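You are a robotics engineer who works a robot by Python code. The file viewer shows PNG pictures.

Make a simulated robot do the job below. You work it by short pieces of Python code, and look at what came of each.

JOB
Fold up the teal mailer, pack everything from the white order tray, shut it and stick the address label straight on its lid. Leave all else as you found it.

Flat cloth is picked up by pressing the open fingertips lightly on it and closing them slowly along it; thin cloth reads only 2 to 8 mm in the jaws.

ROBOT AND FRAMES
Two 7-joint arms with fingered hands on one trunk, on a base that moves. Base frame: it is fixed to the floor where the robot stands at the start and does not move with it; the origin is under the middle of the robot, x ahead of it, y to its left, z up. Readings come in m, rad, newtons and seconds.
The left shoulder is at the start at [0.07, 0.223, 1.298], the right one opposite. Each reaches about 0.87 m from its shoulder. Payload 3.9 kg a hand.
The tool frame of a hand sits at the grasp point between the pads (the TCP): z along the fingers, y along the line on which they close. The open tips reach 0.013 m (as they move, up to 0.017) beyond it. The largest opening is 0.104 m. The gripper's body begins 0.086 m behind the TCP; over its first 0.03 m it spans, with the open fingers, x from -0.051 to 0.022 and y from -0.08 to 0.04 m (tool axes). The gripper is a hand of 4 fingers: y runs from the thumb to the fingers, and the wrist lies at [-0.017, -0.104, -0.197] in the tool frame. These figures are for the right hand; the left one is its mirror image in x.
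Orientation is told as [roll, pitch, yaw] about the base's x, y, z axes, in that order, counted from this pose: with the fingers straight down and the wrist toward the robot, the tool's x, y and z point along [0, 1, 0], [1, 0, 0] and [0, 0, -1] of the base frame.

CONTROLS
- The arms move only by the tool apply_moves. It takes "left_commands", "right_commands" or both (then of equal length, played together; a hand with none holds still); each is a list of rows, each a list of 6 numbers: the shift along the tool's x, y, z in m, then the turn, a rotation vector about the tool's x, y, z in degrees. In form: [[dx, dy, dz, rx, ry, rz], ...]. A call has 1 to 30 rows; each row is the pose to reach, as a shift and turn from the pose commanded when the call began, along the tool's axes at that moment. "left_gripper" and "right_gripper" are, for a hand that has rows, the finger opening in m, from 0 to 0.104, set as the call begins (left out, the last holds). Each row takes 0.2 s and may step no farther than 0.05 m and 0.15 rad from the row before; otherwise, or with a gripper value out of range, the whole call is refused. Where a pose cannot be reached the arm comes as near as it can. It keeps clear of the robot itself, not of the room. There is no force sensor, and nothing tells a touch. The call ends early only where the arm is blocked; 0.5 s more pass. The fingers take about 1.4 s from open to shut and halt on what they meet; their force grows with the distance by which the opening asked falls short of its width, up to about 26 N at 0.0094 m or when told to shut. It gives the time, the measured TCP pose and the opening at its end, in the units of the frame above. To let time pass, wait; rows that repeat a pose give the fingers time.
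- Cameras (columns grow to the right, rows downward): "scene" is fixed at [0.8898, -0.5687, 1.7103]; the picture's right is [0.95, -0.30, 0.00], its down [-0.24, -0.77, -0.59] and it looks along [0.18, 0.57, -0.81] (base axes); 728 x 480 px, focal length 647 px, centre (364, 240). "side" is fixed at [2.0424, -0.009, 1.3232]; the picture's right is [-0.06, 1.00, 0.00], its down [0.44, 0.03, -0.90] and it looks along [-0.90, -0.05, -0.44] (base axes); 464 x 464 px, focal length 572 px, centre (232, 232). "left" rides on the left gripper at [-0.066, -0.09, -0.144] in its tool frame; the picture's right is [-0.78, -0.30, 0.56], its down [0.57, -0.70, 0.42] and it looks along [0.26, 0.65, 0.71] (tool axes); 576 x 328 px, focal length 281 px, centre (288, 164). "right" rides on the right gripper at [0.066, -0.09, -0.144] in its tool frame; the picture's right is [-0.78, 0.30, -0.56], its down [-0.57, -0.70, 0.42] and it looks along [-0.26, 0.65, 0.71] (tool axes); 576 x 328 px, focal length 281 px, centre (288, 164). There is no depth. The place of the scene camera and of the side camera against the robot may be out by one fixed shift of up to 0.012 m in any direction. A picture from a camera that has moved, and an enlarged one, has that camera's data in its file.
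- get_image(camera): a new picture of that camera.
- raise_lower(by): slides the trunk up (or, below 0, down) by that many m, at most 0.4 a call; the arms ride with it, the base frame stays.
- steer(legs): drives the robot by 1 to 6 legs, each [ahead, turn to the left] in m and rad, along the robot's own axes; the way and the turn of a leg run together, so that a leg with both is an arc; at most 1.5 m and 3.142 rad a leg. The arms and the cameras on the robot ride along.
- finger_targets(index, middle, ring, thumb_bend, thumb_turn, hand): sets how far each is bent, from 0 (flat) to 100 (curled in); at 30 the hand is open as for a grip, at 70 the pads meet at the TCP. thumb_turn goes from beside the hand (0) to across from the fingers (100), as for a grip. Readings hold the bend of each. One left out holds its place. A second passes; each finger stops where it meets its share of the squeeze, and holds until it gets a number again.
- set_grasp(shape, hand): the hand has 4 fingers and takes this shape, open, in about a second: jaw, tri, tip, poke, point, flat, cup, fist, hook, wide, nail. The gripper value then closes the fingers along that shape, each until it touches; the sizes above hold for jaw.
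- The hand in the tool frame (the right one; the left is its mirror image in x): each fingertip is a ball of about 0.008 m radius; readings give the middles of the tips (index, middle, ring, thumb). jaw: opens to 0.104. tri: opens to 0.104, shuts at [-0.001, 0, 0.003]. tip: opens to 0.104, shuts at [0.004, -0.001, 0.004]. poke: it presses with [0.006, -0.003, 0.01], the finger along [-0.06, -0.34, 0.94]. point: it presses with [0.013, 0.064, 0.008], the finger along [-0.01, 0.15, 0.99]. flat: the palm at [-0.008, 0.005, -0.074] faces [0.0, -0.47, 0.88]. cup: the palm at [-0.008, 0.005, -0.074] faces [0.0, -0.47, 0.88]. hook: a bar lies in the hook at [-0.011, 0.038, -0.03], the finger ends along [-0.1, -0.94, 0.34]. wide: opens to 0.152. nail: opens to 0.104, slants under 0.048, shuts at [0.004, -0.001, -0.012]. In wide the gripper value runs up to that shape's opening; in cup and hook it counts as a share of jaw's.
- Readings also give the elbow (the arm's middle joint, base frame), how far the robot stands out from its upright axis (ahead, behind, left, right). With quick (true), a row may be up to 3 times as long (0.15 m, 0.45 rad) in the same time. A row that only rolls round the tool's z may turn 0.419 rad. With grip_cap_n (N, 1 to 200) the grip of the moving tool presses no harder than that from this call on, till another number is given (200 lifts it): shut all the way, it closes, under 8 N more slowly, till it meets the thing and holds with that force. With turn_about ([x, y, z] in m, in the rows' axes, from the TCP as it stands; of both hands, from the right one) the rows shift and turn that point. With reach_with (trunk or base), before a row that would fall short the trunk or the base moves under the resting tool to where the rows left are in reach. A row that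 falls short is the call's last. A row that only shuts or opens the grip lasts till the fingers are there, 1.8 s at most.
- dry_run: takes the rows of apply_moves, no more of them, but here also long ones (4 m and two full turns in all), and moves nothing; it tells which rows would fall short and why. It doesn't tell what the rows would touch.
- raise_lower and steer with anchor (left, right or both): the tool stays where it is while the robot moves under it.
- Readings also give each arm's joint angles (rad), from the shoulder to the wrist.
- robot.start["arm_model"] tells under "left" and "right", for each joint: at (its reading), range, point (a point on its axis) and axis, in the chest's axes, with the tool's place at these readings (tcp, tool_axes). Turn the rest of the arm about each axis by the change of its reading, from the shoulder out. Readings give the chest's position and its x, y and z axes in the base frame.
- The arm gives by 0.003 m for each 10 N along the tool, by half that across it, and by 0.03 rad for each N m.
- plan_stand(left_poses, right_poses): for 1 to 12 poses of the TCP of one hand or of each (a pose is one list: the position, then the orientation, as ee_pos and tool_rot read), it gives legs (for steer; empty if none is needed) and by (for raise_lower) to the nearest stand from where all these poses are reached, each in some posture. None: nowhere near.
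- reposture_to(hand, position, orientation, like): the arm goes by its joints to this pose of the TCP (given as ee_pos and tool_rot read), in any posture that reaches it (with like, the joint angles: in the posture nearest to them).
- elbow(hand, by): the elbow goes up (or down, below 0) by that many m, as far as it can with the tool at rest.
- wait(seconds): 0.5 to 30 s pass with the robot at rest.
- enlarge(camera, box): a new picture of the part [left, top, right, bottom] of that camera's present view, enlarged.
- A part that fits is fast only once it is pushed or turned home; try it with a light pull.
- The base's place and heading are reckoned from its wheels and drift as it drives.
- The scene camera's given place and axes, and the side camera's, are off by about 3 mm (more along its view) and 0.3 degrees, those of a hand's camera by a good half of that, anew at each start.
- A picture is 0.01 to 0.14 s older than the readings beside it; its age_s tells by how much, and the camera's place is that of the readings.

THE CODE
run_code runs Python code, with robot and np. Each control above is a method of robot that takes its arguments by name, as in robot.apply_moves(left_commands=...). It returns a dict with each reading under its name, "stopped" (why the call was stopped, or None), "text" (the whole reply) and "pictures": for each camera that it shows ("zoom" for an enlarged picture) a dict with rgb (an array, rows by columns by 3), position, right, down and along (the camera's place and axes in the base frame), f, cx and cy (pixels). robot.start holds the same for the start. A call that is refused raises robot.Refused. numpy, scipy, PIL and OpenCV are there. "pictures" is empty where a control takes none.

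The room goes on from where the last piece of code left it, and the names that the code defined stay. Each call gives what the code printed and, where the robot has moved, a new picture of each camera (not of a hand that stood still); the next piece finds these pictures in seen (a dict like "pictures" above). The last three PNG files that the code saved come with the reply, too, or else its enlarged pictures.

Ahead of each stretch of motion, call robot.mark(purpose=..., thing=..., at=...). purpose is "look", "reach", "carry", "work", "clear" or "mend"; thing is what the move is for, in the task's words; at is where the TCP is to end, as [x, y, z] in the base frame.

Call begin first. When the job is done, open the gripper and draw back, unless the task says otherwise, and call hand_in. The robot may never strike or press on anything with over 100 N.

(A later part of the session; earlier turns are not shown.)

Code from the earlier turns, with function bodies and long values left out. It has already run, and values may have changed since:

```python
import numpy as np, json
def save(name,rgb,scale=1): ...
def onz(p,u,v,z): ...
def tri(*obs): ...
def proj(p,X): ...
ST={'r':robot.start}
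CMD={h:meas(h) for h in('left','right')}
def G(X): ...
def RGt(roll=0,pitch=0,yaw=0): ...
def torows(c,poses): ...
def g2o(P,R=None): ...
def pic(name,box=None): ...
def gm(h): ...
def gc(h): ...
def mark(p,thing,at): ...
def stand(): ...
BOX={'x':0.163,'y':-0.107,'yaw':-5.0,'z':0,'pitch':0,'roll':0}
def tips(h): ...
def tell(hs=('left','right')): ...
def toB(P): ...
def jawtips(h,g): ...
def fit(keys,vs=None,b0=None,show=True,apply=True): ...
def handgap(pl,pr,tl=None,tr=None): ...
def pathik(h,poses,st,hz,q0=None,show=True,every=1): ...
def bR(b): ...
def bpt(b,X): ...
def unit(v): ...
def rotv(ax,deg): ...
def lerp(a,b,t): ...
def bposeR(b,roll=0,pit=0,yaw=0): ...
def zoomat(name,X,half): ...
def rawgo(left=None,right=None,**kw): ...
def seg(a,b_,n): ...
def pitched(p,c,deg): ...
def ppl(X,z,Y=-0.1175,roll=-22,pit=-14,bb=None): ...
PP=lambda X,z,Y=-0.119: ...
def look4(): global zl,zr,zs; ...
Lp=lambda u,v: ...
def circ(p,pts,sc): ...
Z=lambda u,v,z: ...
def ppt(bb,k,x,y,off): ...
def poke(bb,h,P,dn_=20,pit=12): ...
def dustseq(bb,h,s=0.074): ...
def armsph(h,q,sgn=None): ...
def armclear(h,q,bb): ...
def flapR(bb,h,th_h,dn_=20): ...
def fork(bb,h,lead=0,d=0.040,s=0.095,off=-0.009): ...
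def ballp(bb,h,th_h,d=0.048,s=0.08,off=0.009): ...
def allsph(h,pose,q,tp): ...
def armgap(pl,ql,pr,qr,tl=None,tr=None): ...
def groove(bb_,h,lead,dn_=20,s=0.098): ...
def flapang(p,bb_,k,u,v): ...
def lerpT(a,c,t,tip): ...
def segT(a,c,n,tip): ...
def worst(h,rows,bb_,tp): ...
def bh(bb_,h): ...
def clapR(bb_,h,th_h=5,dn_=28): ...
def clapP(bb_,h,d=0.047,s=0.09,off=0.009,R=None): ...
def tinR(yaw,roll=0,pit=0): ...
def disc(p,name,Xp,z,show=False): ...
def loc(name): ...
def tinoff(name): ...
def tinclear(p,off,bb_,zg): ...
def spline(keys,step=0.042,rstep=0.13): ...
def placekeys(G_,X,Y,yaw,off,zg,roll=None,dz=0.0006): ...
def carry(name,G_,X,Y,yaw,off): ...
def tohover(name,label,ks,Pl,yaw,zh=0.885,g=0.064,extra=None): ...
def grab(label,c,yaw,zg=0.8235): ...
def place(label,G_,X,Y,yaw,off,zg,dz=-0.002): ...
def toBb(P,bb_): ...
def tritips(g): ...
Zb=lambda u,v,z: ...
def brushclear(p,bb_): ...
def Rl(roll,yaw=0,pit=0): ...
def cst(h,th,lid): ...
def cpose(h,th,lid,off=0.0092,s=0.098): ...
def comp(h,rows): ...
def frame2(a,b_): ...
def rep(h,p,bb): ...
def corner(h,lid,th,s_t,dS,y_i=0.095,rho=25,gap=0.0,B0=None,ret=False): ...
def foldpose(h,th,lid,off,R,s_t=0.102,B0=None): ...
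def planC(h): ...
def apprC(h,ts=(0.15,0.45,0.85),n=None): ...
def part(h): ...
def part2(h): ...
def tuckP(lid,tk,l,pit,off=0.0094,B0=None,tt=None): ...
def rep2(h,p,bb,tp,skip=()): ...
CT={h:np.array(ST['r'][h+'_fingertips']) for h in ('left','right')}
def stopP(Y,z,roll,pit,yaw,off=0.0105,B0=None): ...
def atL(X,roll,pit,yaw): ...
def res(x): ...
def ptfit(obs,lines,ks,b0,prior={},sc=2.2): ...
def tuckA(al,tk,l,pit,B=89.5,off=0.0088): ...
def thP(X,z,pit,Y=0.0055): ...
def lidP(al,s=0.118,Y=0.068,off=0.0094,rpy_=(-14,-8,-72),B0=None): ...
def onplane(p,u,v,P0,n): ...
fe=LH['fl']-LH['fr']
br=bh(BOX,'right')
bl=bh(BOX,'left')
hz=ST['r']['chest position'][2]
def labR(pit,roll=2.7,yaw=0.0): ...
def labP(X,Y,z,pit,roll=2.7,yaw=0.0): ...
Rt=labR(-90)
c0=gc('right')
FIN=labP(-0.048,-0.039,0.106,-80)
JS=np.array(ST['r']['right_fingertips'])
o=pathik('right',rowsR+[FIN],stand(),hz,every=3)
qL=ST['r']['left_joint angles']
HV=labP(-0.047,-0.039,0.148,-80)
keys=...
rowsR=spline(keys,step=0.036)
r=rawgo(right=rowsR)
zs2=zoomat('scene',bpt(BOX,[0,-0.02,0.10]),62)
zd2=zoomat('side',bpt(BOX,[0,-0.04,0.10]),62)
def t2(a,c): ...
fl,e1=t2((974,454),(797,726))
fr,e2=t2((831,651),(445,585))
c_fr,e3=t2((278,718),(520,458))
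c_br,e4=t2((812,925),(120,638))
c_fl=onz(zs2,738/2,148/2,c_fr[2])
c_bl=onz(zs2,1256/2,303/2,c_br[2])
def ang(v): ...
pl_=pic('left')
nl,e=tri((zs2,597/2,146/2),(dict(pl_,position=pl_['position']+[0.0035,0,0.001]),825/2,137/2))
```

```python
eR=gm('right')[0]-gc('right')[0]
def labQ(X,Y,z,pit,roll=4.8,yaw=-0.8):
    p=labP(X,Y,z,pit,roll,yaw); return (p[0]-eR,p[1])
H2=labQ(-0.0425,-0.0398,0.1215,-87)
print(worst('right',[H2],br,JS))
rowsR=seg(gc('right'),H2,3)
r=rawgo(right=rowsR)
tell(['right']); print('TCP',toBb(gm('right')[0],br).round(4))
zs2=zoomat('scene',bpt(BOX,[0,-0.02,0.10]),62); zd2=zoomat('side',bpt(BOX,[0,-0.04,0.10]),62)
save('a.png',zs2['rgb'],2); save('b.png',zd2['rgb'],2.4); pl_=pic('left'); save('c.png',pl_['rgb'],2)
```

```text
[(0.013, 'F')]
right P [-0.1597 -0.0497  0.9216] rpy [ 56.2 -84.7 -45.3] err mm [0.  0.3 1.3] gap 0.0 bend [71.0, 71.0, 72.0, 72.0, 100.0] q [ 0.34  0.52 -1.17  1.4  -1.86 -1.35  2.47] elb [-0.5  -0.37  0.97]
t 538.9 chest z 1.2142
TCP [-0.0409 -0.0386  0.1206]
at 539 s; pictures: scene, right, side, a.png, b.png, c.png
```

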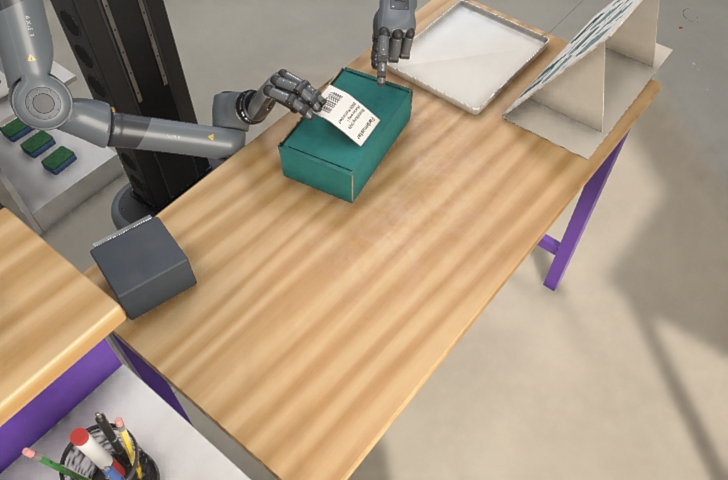

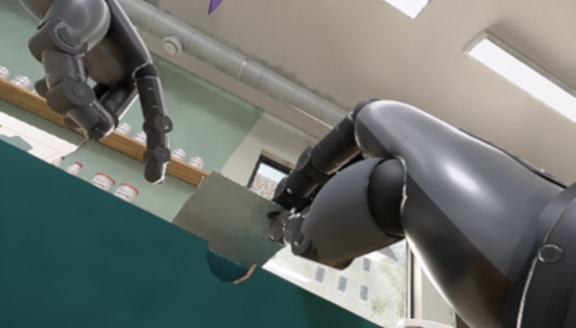

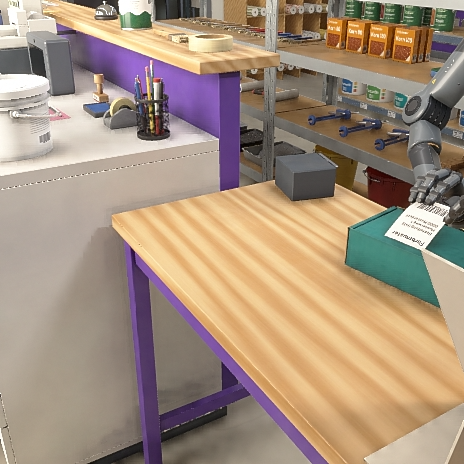

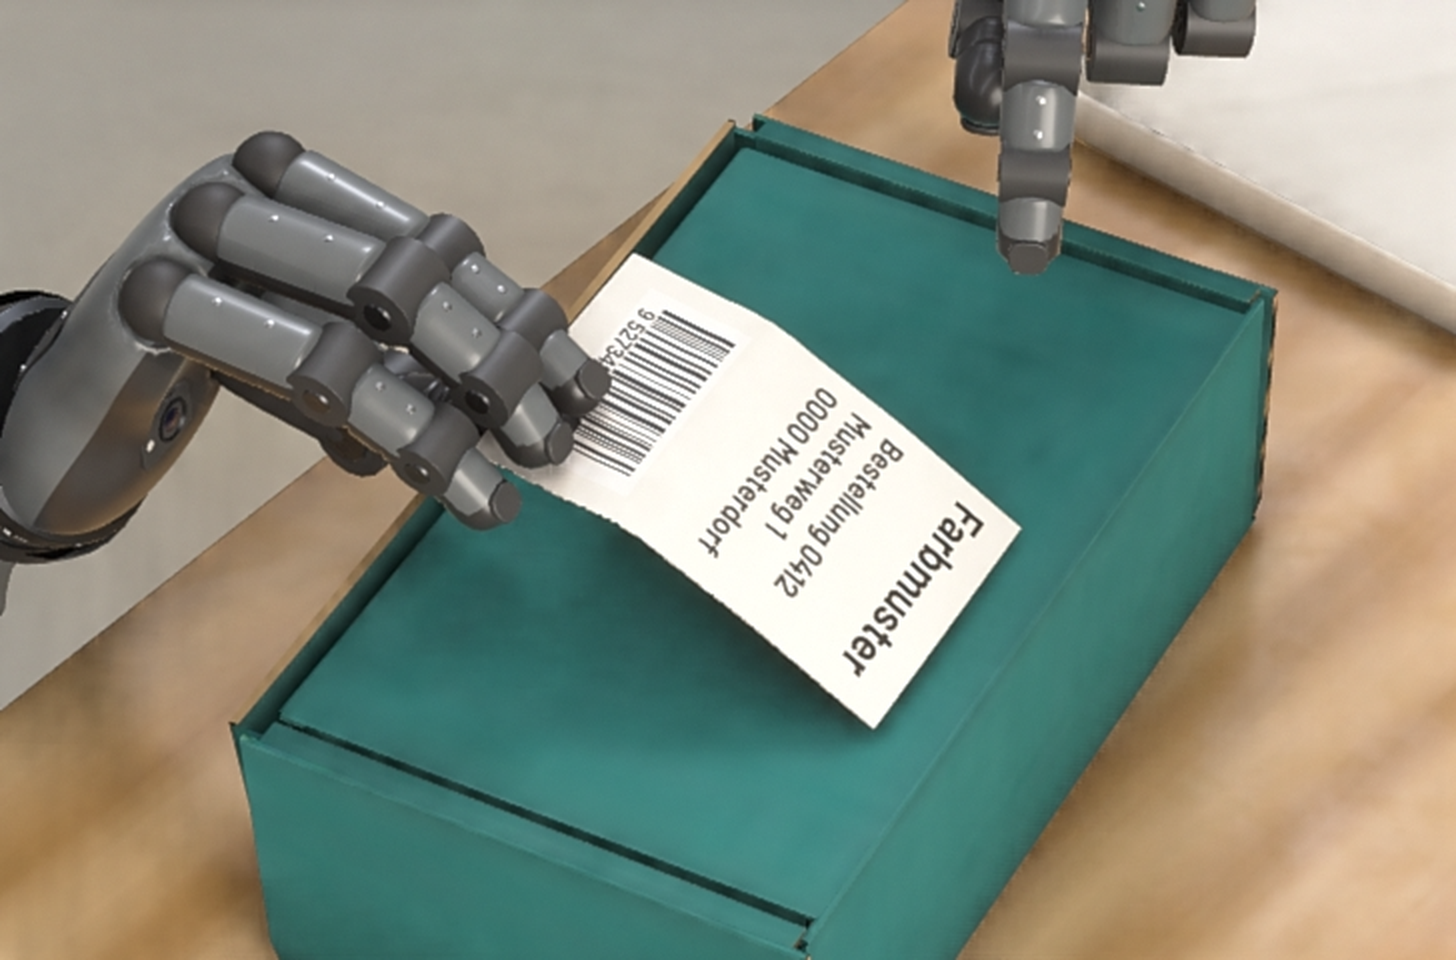

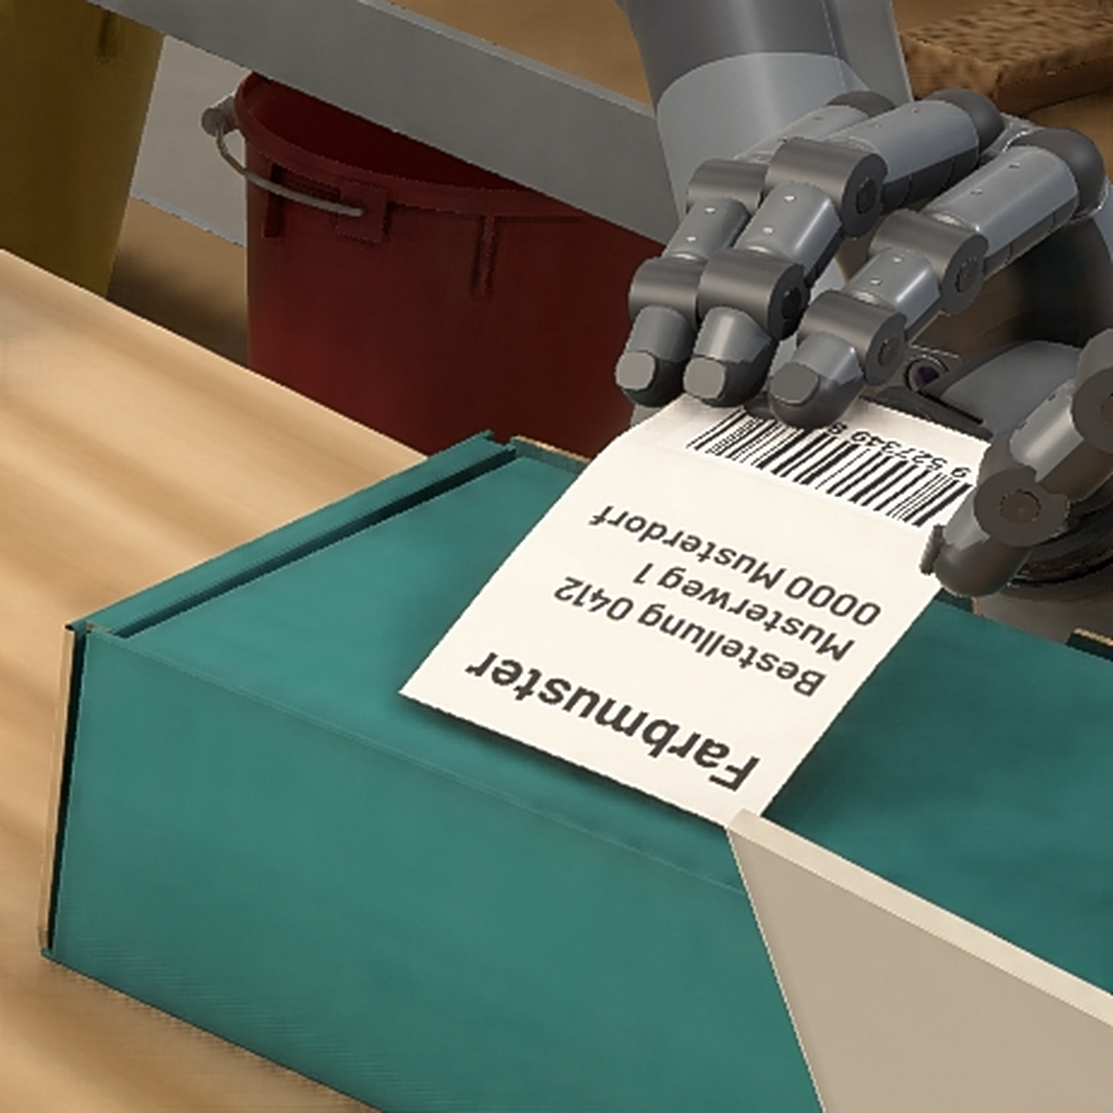

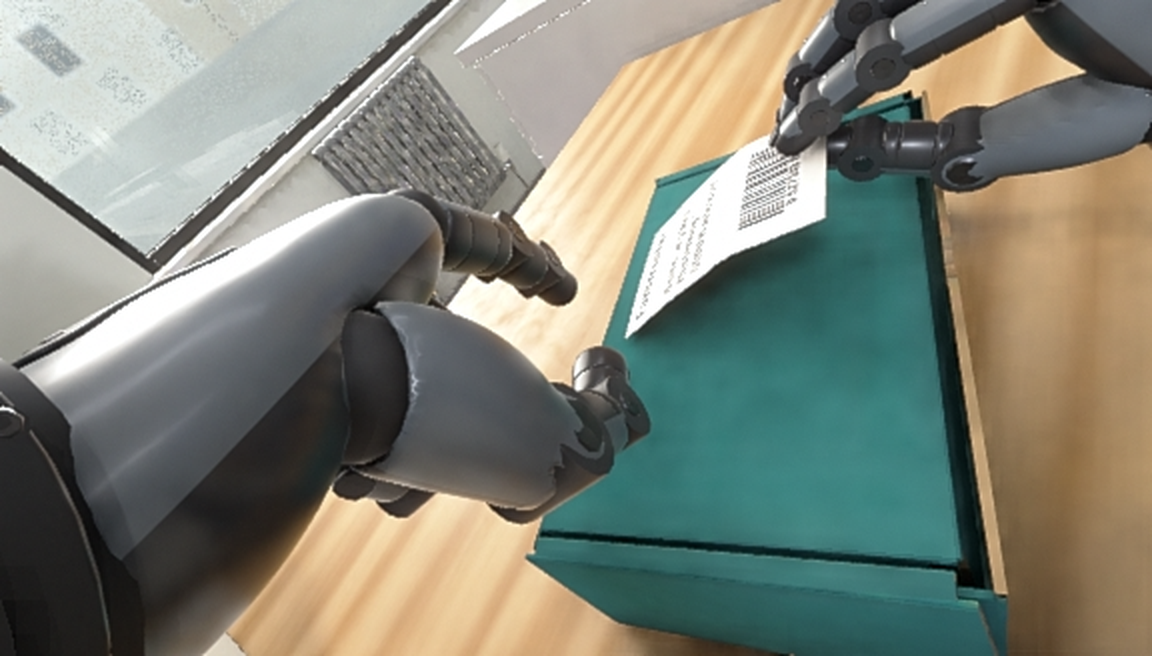

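```python
fr,e2=t2((875,728),(398,692))
plc=dict(pl_,position=pl_['position']+[0.0035,0,0.001])
fl,e1=tri((zs2,1021/2,528/2),(plc,625/2,338/2)); nl,e=tri((zs2,636/2,253/2),(plc,826/2,218/2)); print(e1,e2,e)
# fl from the side camera's edge line
best=min(((abs(np.cross(unit(np.array([727,826.])-[398,692]),proj(zd2,onz(zs2,1021/2,528/2,z))*2.4-[398,692])),z) for z in np.arange(0.87,0.9,0.0002))); fl2=onz(zs2,1021/2,528/2,best[1])
for f_ in (fl,fl2): print('far edge',toB(f_).round(4),toB(fr).round(4),'yaw',round(ang(f_-fr)-90,2),'roll',round(np.degrees(np.arcsin(unit(f_-fr)[2])),2),'side yaw',round(ang(f_-nl),2))
print('nl',toB(nl).round(4))
```

```text
0.00041370709268209743 8.048276028017275e-05 0.0007210452220604673
far edge [0.056  0.0178 0.0793] [ 0.0572 -0.0591  0.0818] yaw 12.44 roll -1.88 side yaw 10.63
far edge [0.0569 0.0168 0.0806] [ 0.0572 -0.0591  0.0818] yaw 11.76 roll -0.92 side yaw 10.12
nl [-0.0482  0.0194  0.1219]
at 539 s; pictures: none, as the robot has not moved
```

```python
eR=gm('right')[0]-gc('right')[0]
H3=labQ(-0.0445,-0.0388,0.1045,-77,roll=5.6,yaw=-0.8)
JS=np.array(ST['r']['right_fingertips']); print(worst('right',[H3],br,JS),worst('right',[H3],br,jawtips('right',0.012)))
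CT['left']=np.array(ST['r']['left_fingertips']); ti=CT['left'][0]
eL=gm('left')[0]-gc('left')[0]
def dab(X,Y,z,rp=(-6,2,-58)):
    R=bposeR(bl,*rp); return (bpt(bl,[X,Y,z])-R@ti-eL,R)
cL=gc('left'); D0=dab(0.043,-0.021,0.101)
rowsL=spline([cL,dab(0.044,0.005,0.128,(-6,-5,-58)),D0],step=0.025); n=len(rowsL)
rowsR=seg(gc('right'),H3,3)+[H3]*(n-3)
print(n,[handgap(a,c,CT['left'],JS)[0] for a,c in zip(rowsL,rowsR)],rep2('left',dab(0.043,-0.021,0.0855),bl,CT['left']),toBb(D0[0]+D0[1]@CT['left'][3],bl).round(3))
r=robot.dry_run(left_commands=torows(CMD['left'],[g2o(*w) for w in rowsL]),right_commands=torows(CMD['right'],[g2o(*w) for w in rowsR])); print(r['text'][:60])
if 'every row' in r['text']:
    mark('carry','address label',H3[0])
    r=rawgo(left=rowsL,right=rowsR)
    tell(); print('TCP',toBb(gm('right')[0],br).round(4),toBb(tips('left')[0],bl).round(4))
    zs2=zoomat('scene',bpt(BOX,[0,-0.02,0.10]),62); zd2=zoomat('side',bpt(BOX,[0,-0.04,0.10]),62)
    tgt=[(bpt(BOX,[a,c,0.078]),0.001,(255,0,0)) for a in (-0.057,0.057) for c in (-0.059,0.017)]
    save('a.png',circ(zs2,tgt,2)); save('b.png',circ(zd2,tgt,2.4)); pl_=pic('left'); save('c.png',pl_['rgb'],2)
```

```text
[(0.007, 'lid')] [(-0.001, 'lid')]
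4 [0.083, 0.075, 0.069, 0.056] [(-0.0023, 'lid', 'idxT'), (0.0222, 'B', 'idxT'), (0.0613, 'iL', 'ring2')] [0.009 0.02  0.114]
every row is in reach
left fingertips at the last pose, as n
left P [-0.1133  0.0371  0.903 ] rpy [ -6.    1.7 -46.6] err mm [2.7 1.  1.8] gap 0.0409 bend [30.0, 100.0, 100.0, 81.0, 88.0] q [ 1.81  0.94 -2.36  1.69 -0.13  0.16  2.13] elb [-0.35  0.32  1.32]
right P [-0.1633 -0.051   0.9051] rpy [ 23.9 -75.9 -12.6] err mm [-0.1 -0.1  0.9] gap 0.0 bend [71.0, 71.0, 72.0, 72.0, 100.0] q [ 0.29  0.57 -1.17  1.51 -1.75 -1.22  2.4 ] elb [-0.51 -0.39  0.97]
t 540.4 chest z 1.2142
TCP [-0.0447 -0.0391  0.1041] [ 0.0441 -0.0223  0.1016]
at 540 s; pictures: scene, right, left, side, a.png, b.png, c.png
```

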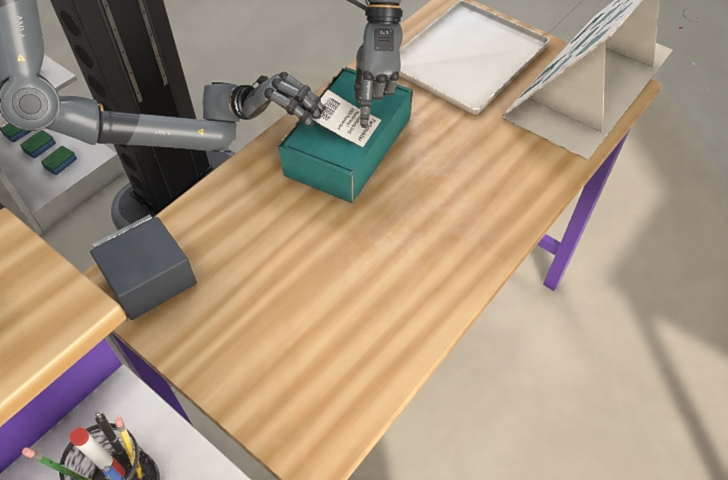

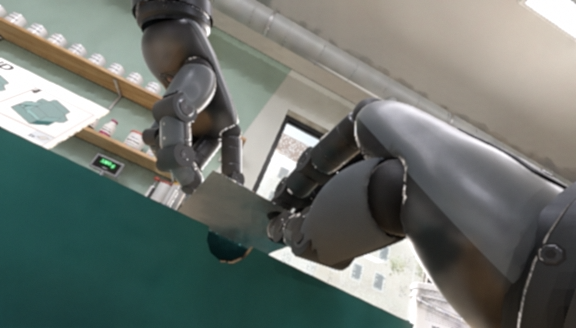

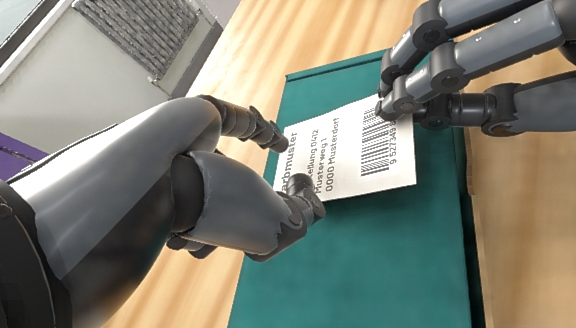

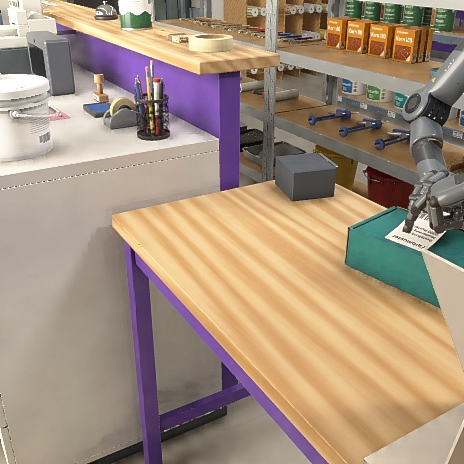

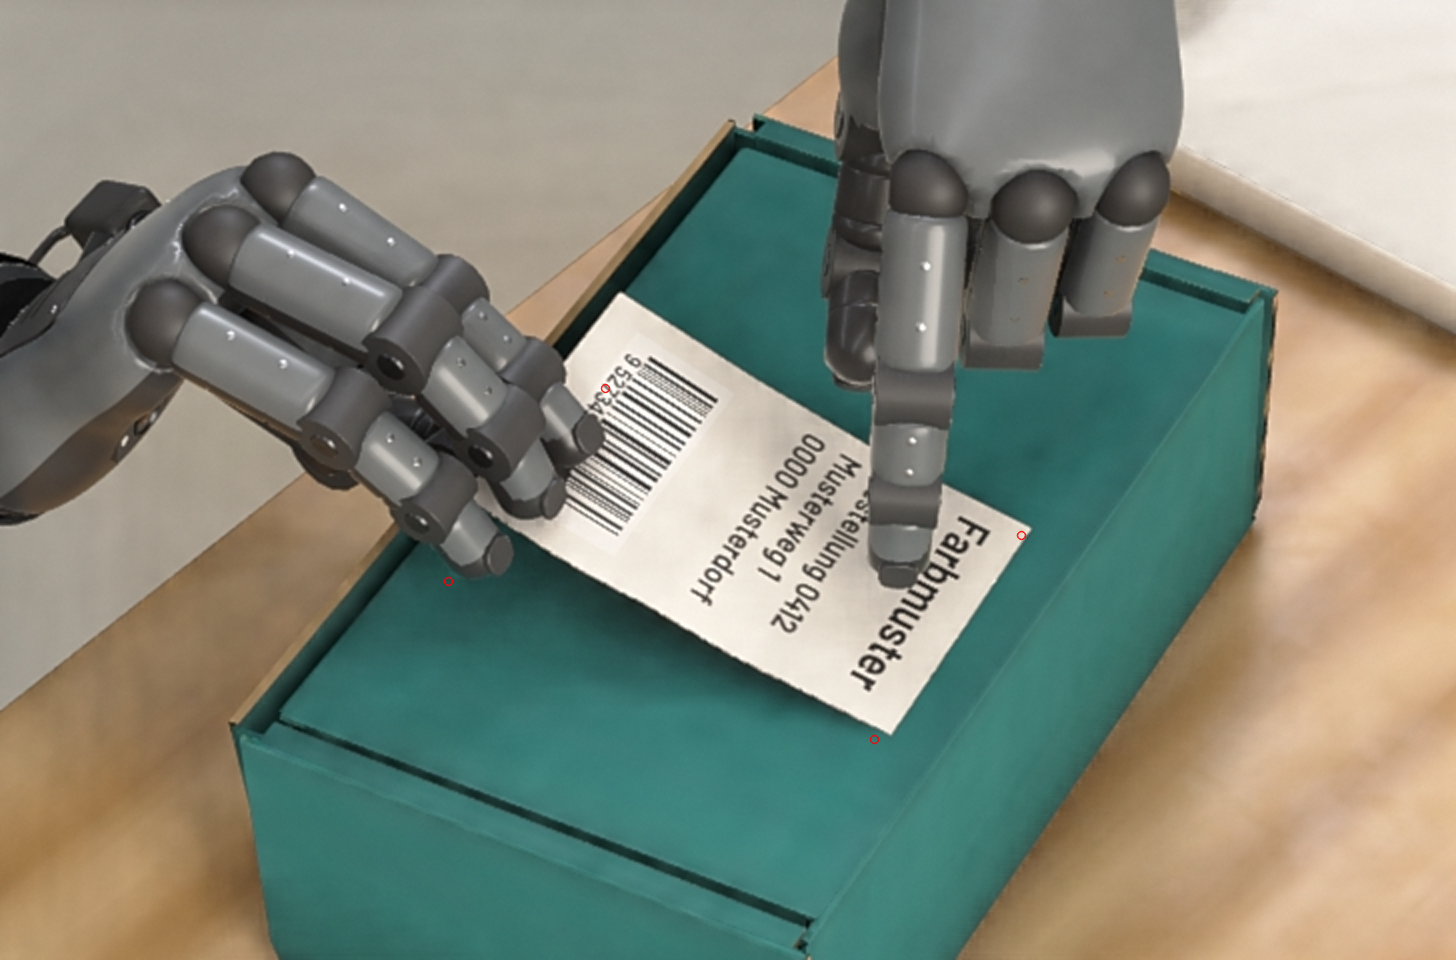

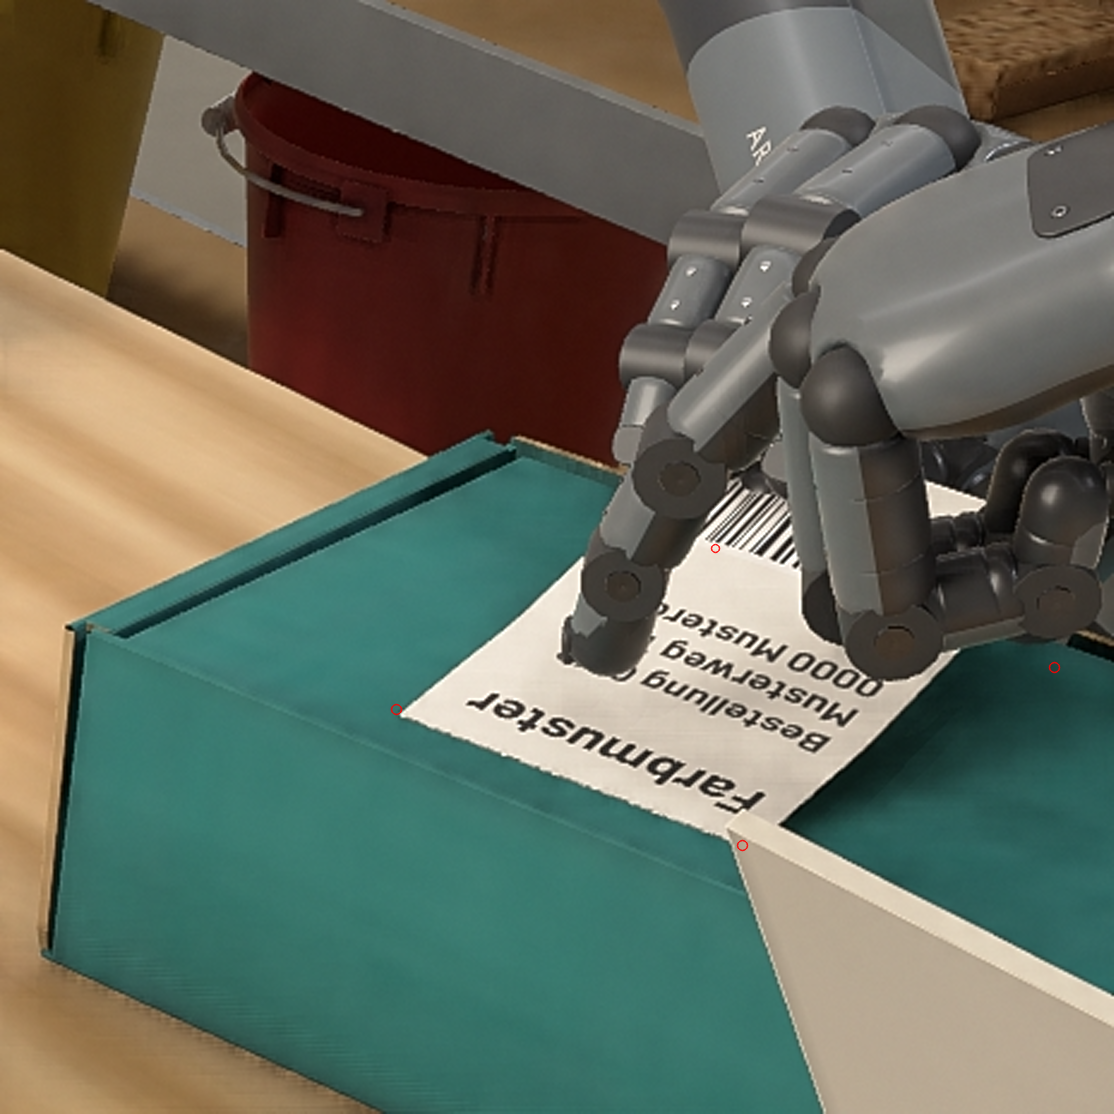

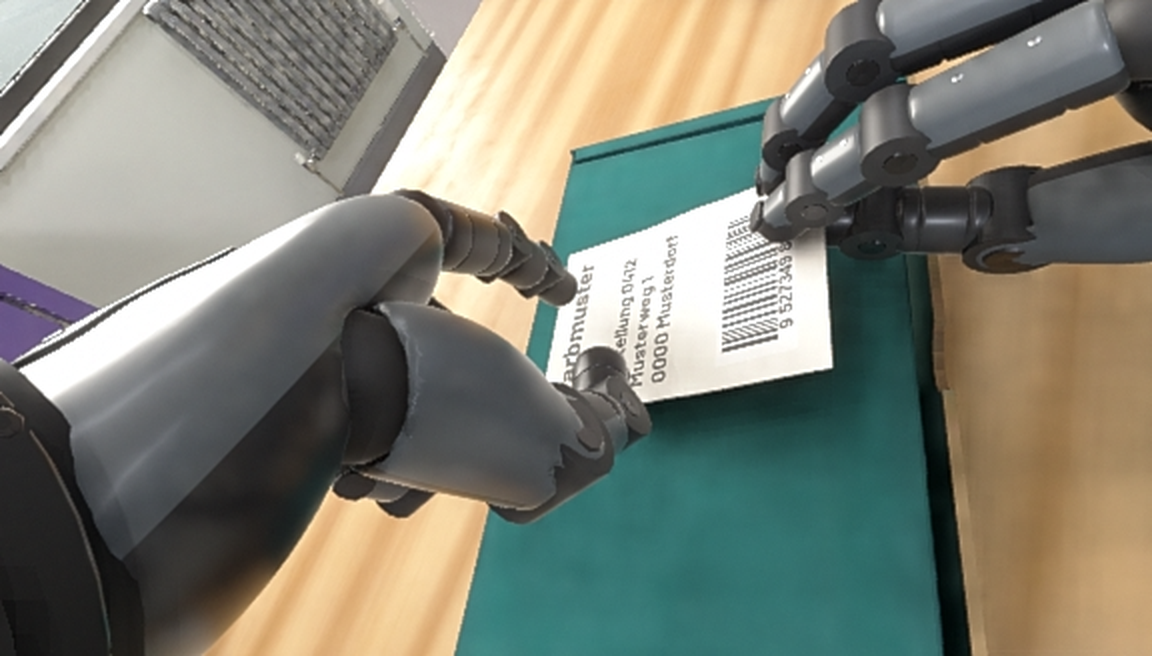

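```python
zl=0.8785
fl=onz(zs2,1032/2,528/2,zl); fr=onz(zs2,892/2,735/2,zl); plc=dict(pl_,position=pl_['position']+[0.0035,0,0.001])
nl,e=tri((zs2,621/2,293/2),(plc,833/2,368/2))
print(toB(fl).round(4),toB(fr).round(4),toB(nl).round(4),e,'edge yaw',ang(fl-fr)-90,'side yaw',ang(fl-nl))
if abs(ang(fl-fr)-90-11.6)<2:
    eL=gm('left')[0]-gc('left')[0]
    rowsL=[dab(0.042,-0.019,z) for z in (0.093,0.087,0.0835,0.082)]
    mark('work','address label (press on)',rowsL[-1][0])
    r=rawgo(left=rowsL)
    tell(['left']); print(toBb(tips('left')[0],bl).round(4))
    zs2=zoomat('scene',bpt(BOX,[0,-0.02,0.10]),62); save('a.png',circ(zs2,tgt,2)); save('c.png',pic('left')['rgb'],2)
```

```text
[0.0578 0.021  0.0775] [ 0.0597 -0.0554  0.0775] [-0.052   0.0188  0.1085] 9.733300059003045e-05 edge yaw 12.92713325308253 side yaw 12.682917154293206
left P [-0.1182  0.0393  0.885 ] rpy [ -6.    1.4 -46.7] err mm [0.6 0.5 3.1] gap 0.041 bend [30.0, 100.0, 100.0, 81.0, 88.0] q [ 1.74  0.94 -2.33  1.68 -0.14  0.13  2.1 ] elb [-0.35  0.32  1.3 ]
t 541.4 chest z 1.2143
[ 0.0398 -0.0196  0.0839]
at 541 s; pictures: scene, left, side, a.png, c.png
```

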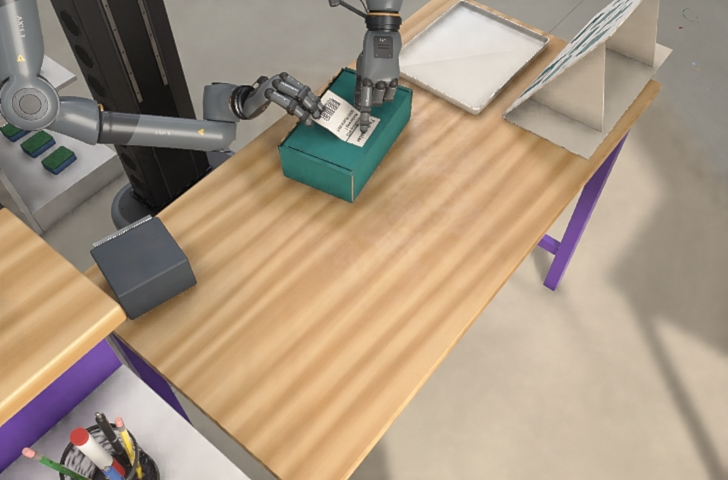

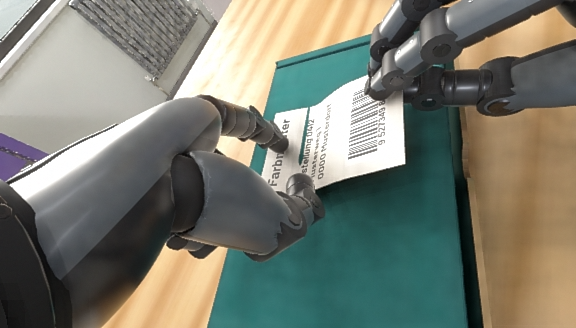

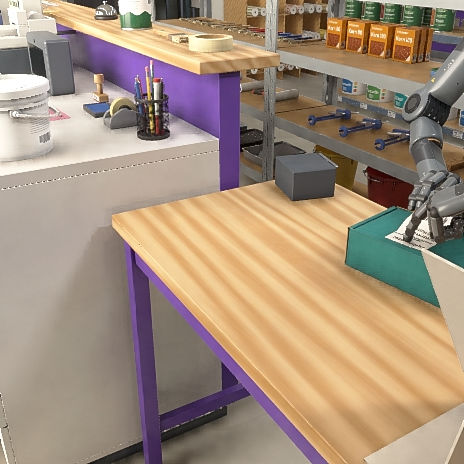

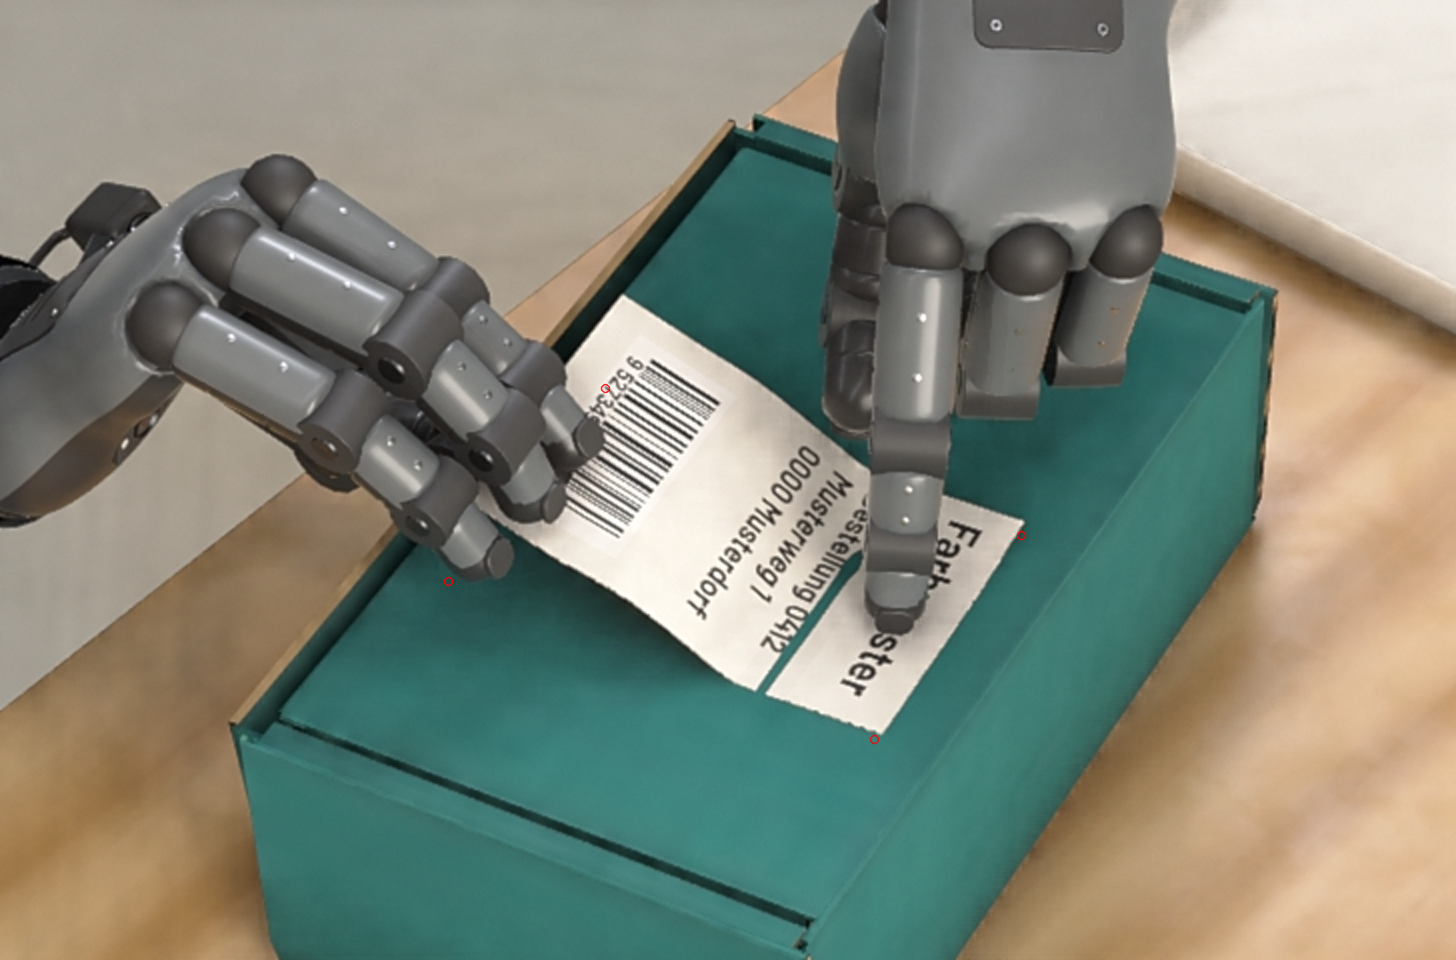

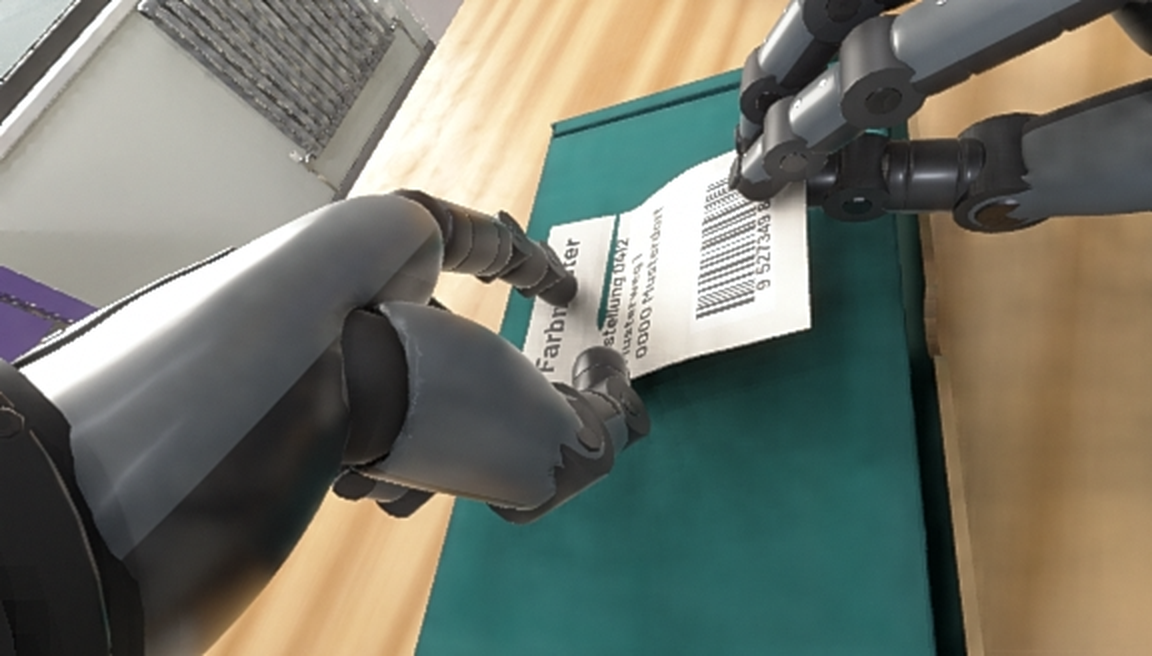

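```python
eR=gm('right')[0]-gc('right')[0]; c0=gc('right'); J1=jawtips('right',0.010)
def rP(X,Y,z,pit,roll=0,yaw=0): 
    p=labP(X,Y,z,pit,roll,yaw); return (p[0]-eR,p[1])
o1=rP(-0.0450,-0.039,0.1075,-77,5.6,-0.8)
keys=[o1,rP(-0.074,-0.039,0.110,-77,5,-0.8),rP(-0.110,-0.030,0.104,-66,3),rP(-0.128,-0.005,0.068,-49,0),rP(-0.116,0.011,0.034,-40)]
rowsR=spline(keys,step=0.03); print(len(rowsR),worst('right',[o1]+rowsR,br,J1))
o=pathik('right',rowsR,stand(),ST['r']['chest position'][2],every=3); print([armclear('right',x[0],br) for x in o])
print([handgap(dab(X,-0.019,0.086),rowsR[-1],CT['left'],J1) for X in (0,-0.04)])
r=robot.dry_run(right_commands=torows(CMD['right'],[g2o(*w) for w in rowsR])); print(r['text'][:60])
if 'every row' in r['text']:
    mark('clear','address label',rowsR[-1][0])
    r=rawgo(right=[o1,o1],right_gripper=0.010)
    r=rawgo(right=rowsR[:2])
    tell(['right'])
    zs2=zoomat('scene',bpt(BOX,[0,-0.02,0.10]),62); save('a.png',circ(zs2,tgt,2)); save('c.png',pic('left')['rgb'],2)
```

```text
7 [(0.004, 'lid'), (0.009, 'lid'), (0.017, 'F'), (0.032, 'F'), (0.034, 'F'), (0.032, 'F'), (0.025, 'F'), (0.014, 'F')]
r 0 [-0.19  -0.056  0.91 ] e 0.0000 q [ 0.24  0.62 -1.18  1.6  -1.76 -1.24  2.36] mg 0.65(7) elb [-0.53 -0.4   0.97] wr [-0.4  -0.11  0.85]
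r 3 [-0.243 -0.049  0.893] e 0.0000 q [ 0.1   0.7  -1.21  1.89 -1.52 -1.07  2.01] mg 0.62(4) elb [-0.57 -0.42  0.98] wr [-0.46 -0.11  0.91]
r 6 [-0.243 -0.016  0.834] e 0.0000 q [ 0.08  0.55 -1.2   1.86 -1.16 -0.99  1.67] mg 0.66(4) elb [-0.58 -0.39  0.96] wr [-0.44 -0.07  0.92]
[('table', 1, 0.048), ('table', 1, 0.08), ('table', 1, 0.107), ('table', 1, 0.128), ('table', 1, 0.142), ('table', 1, 0.147), ('table', 1, 0.14)]
[(0.056, 'thT', 'mid1'), (0.021, 'thT', 'mid1')]
every row is in reach
right fingertips at the last pose, as 
right P [-0.2134 -0.0558  0.9103] rpy [ 11.6 -71.    0.2] err mm [0.4 0.2 1.9] gap 0.013 bend [66.0, 66.0, 66.0, 64.0, 100.0] q [ 0.18  0.67 -1.19  1.74 -1.7  -1.18  2.24] elb [-0.55 -0.42  0.98]
t 543.4 chest z 1.2141
at 544 s; pictures: scene, right, side, a.png, c.png
```

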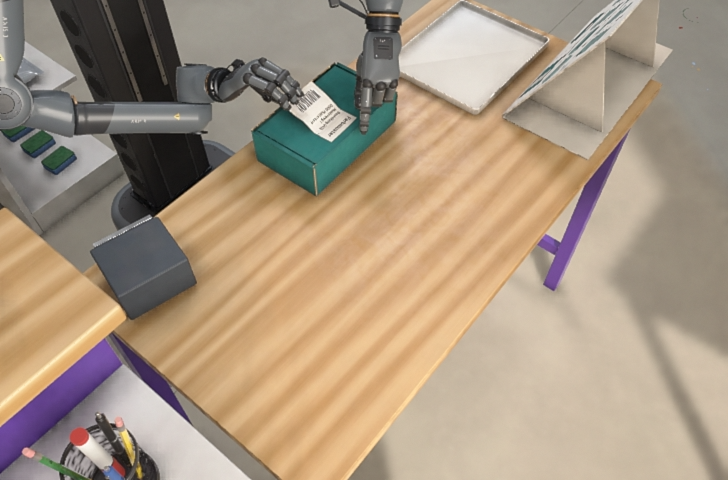

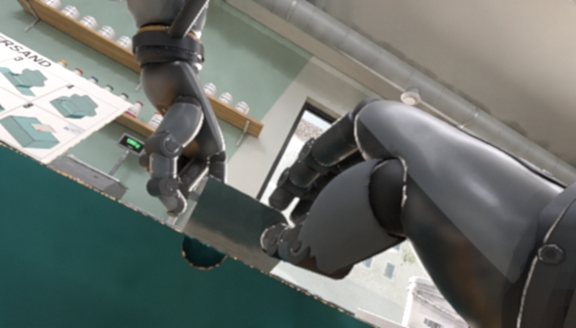

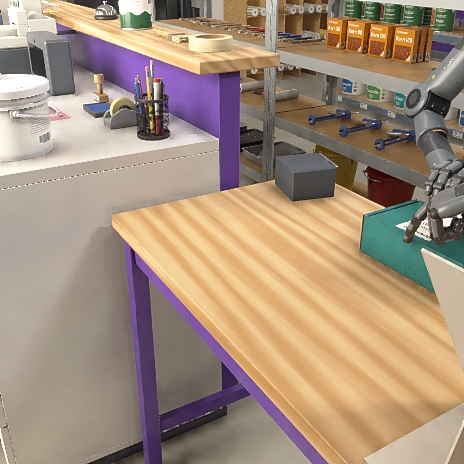

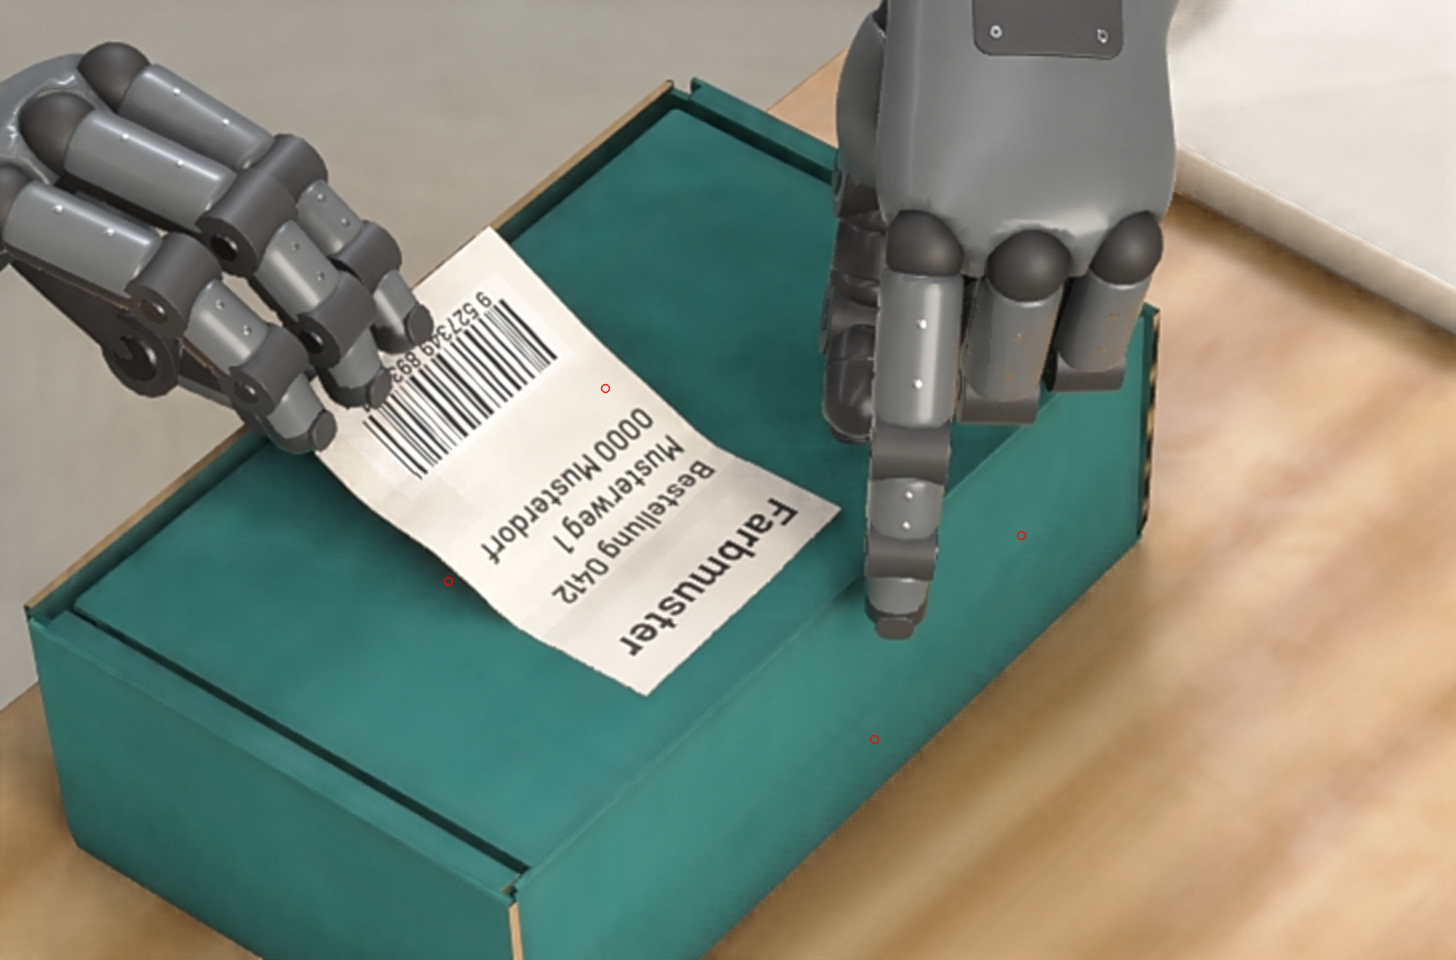

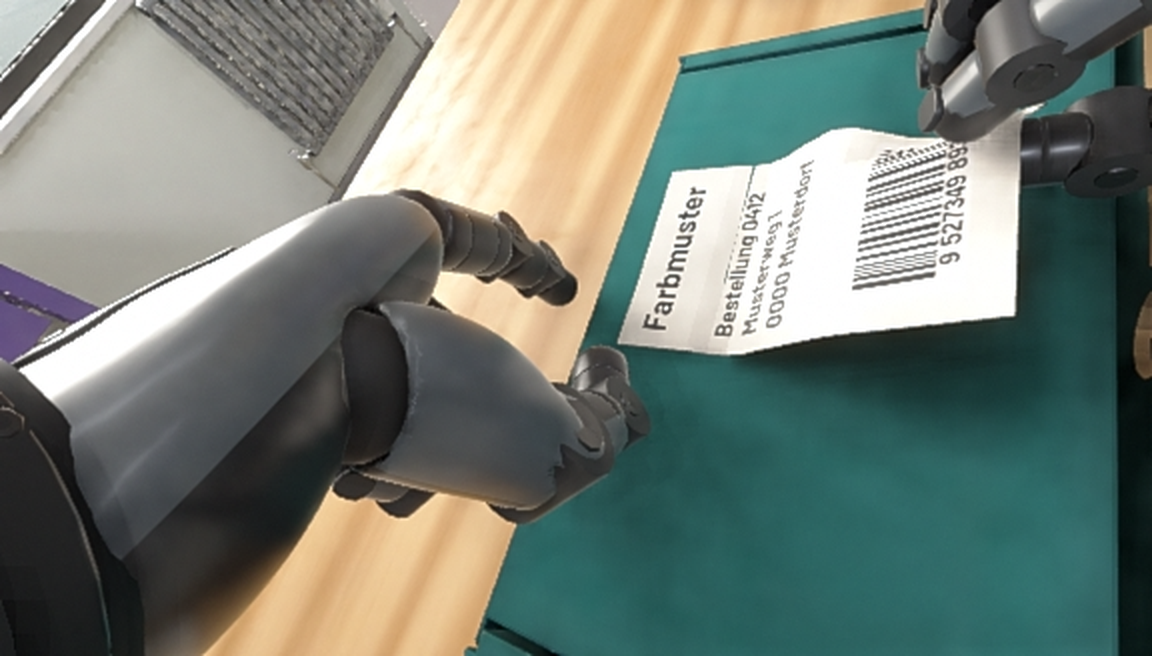

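```python
b_=fit(['x','y','yaw'],b0=dict(BOX,x=BOX['x']-0.05,yaw=BOX['yaw']-8),apply=True,show=False)
print([bpt(BOX,[a,c,0]).round(3) for a in (-0.075,0.075) for c in (-0.126,0.126)])
tr=tips('right'); print(ST['r']['right_fingertips'])
za=pic('left',[420,10,576,110]); zb=pic('right',[170,150,350,270]); zc=zoomat('scene',tr[3],28)
save('a.png',za['rgb'],2); save('b.png',zb['rgb'],2); save('c.png',zc['rgb'],1.6)
```

```text
fit {'x': -0.1667, 'y': -0.0173, 'yaw': 1.313} cost 7249 -> 3451
[array([-0.239, -0.145,  0.801]), array([-0.245,  0.107,  0.801]), array([-0.089, -0.142,  0.801]), array([-0.095,  0.11 ,  0.801])]
[[0.0074, 0.0124, 0.0045], [-0.011, 0.0127, 0.0039], [-0.0314, 0.0125, 0.0014], [0.0002, -0.0148, 0.0015]]
at 544 s; pictures: a.png, b.png, c.png
```

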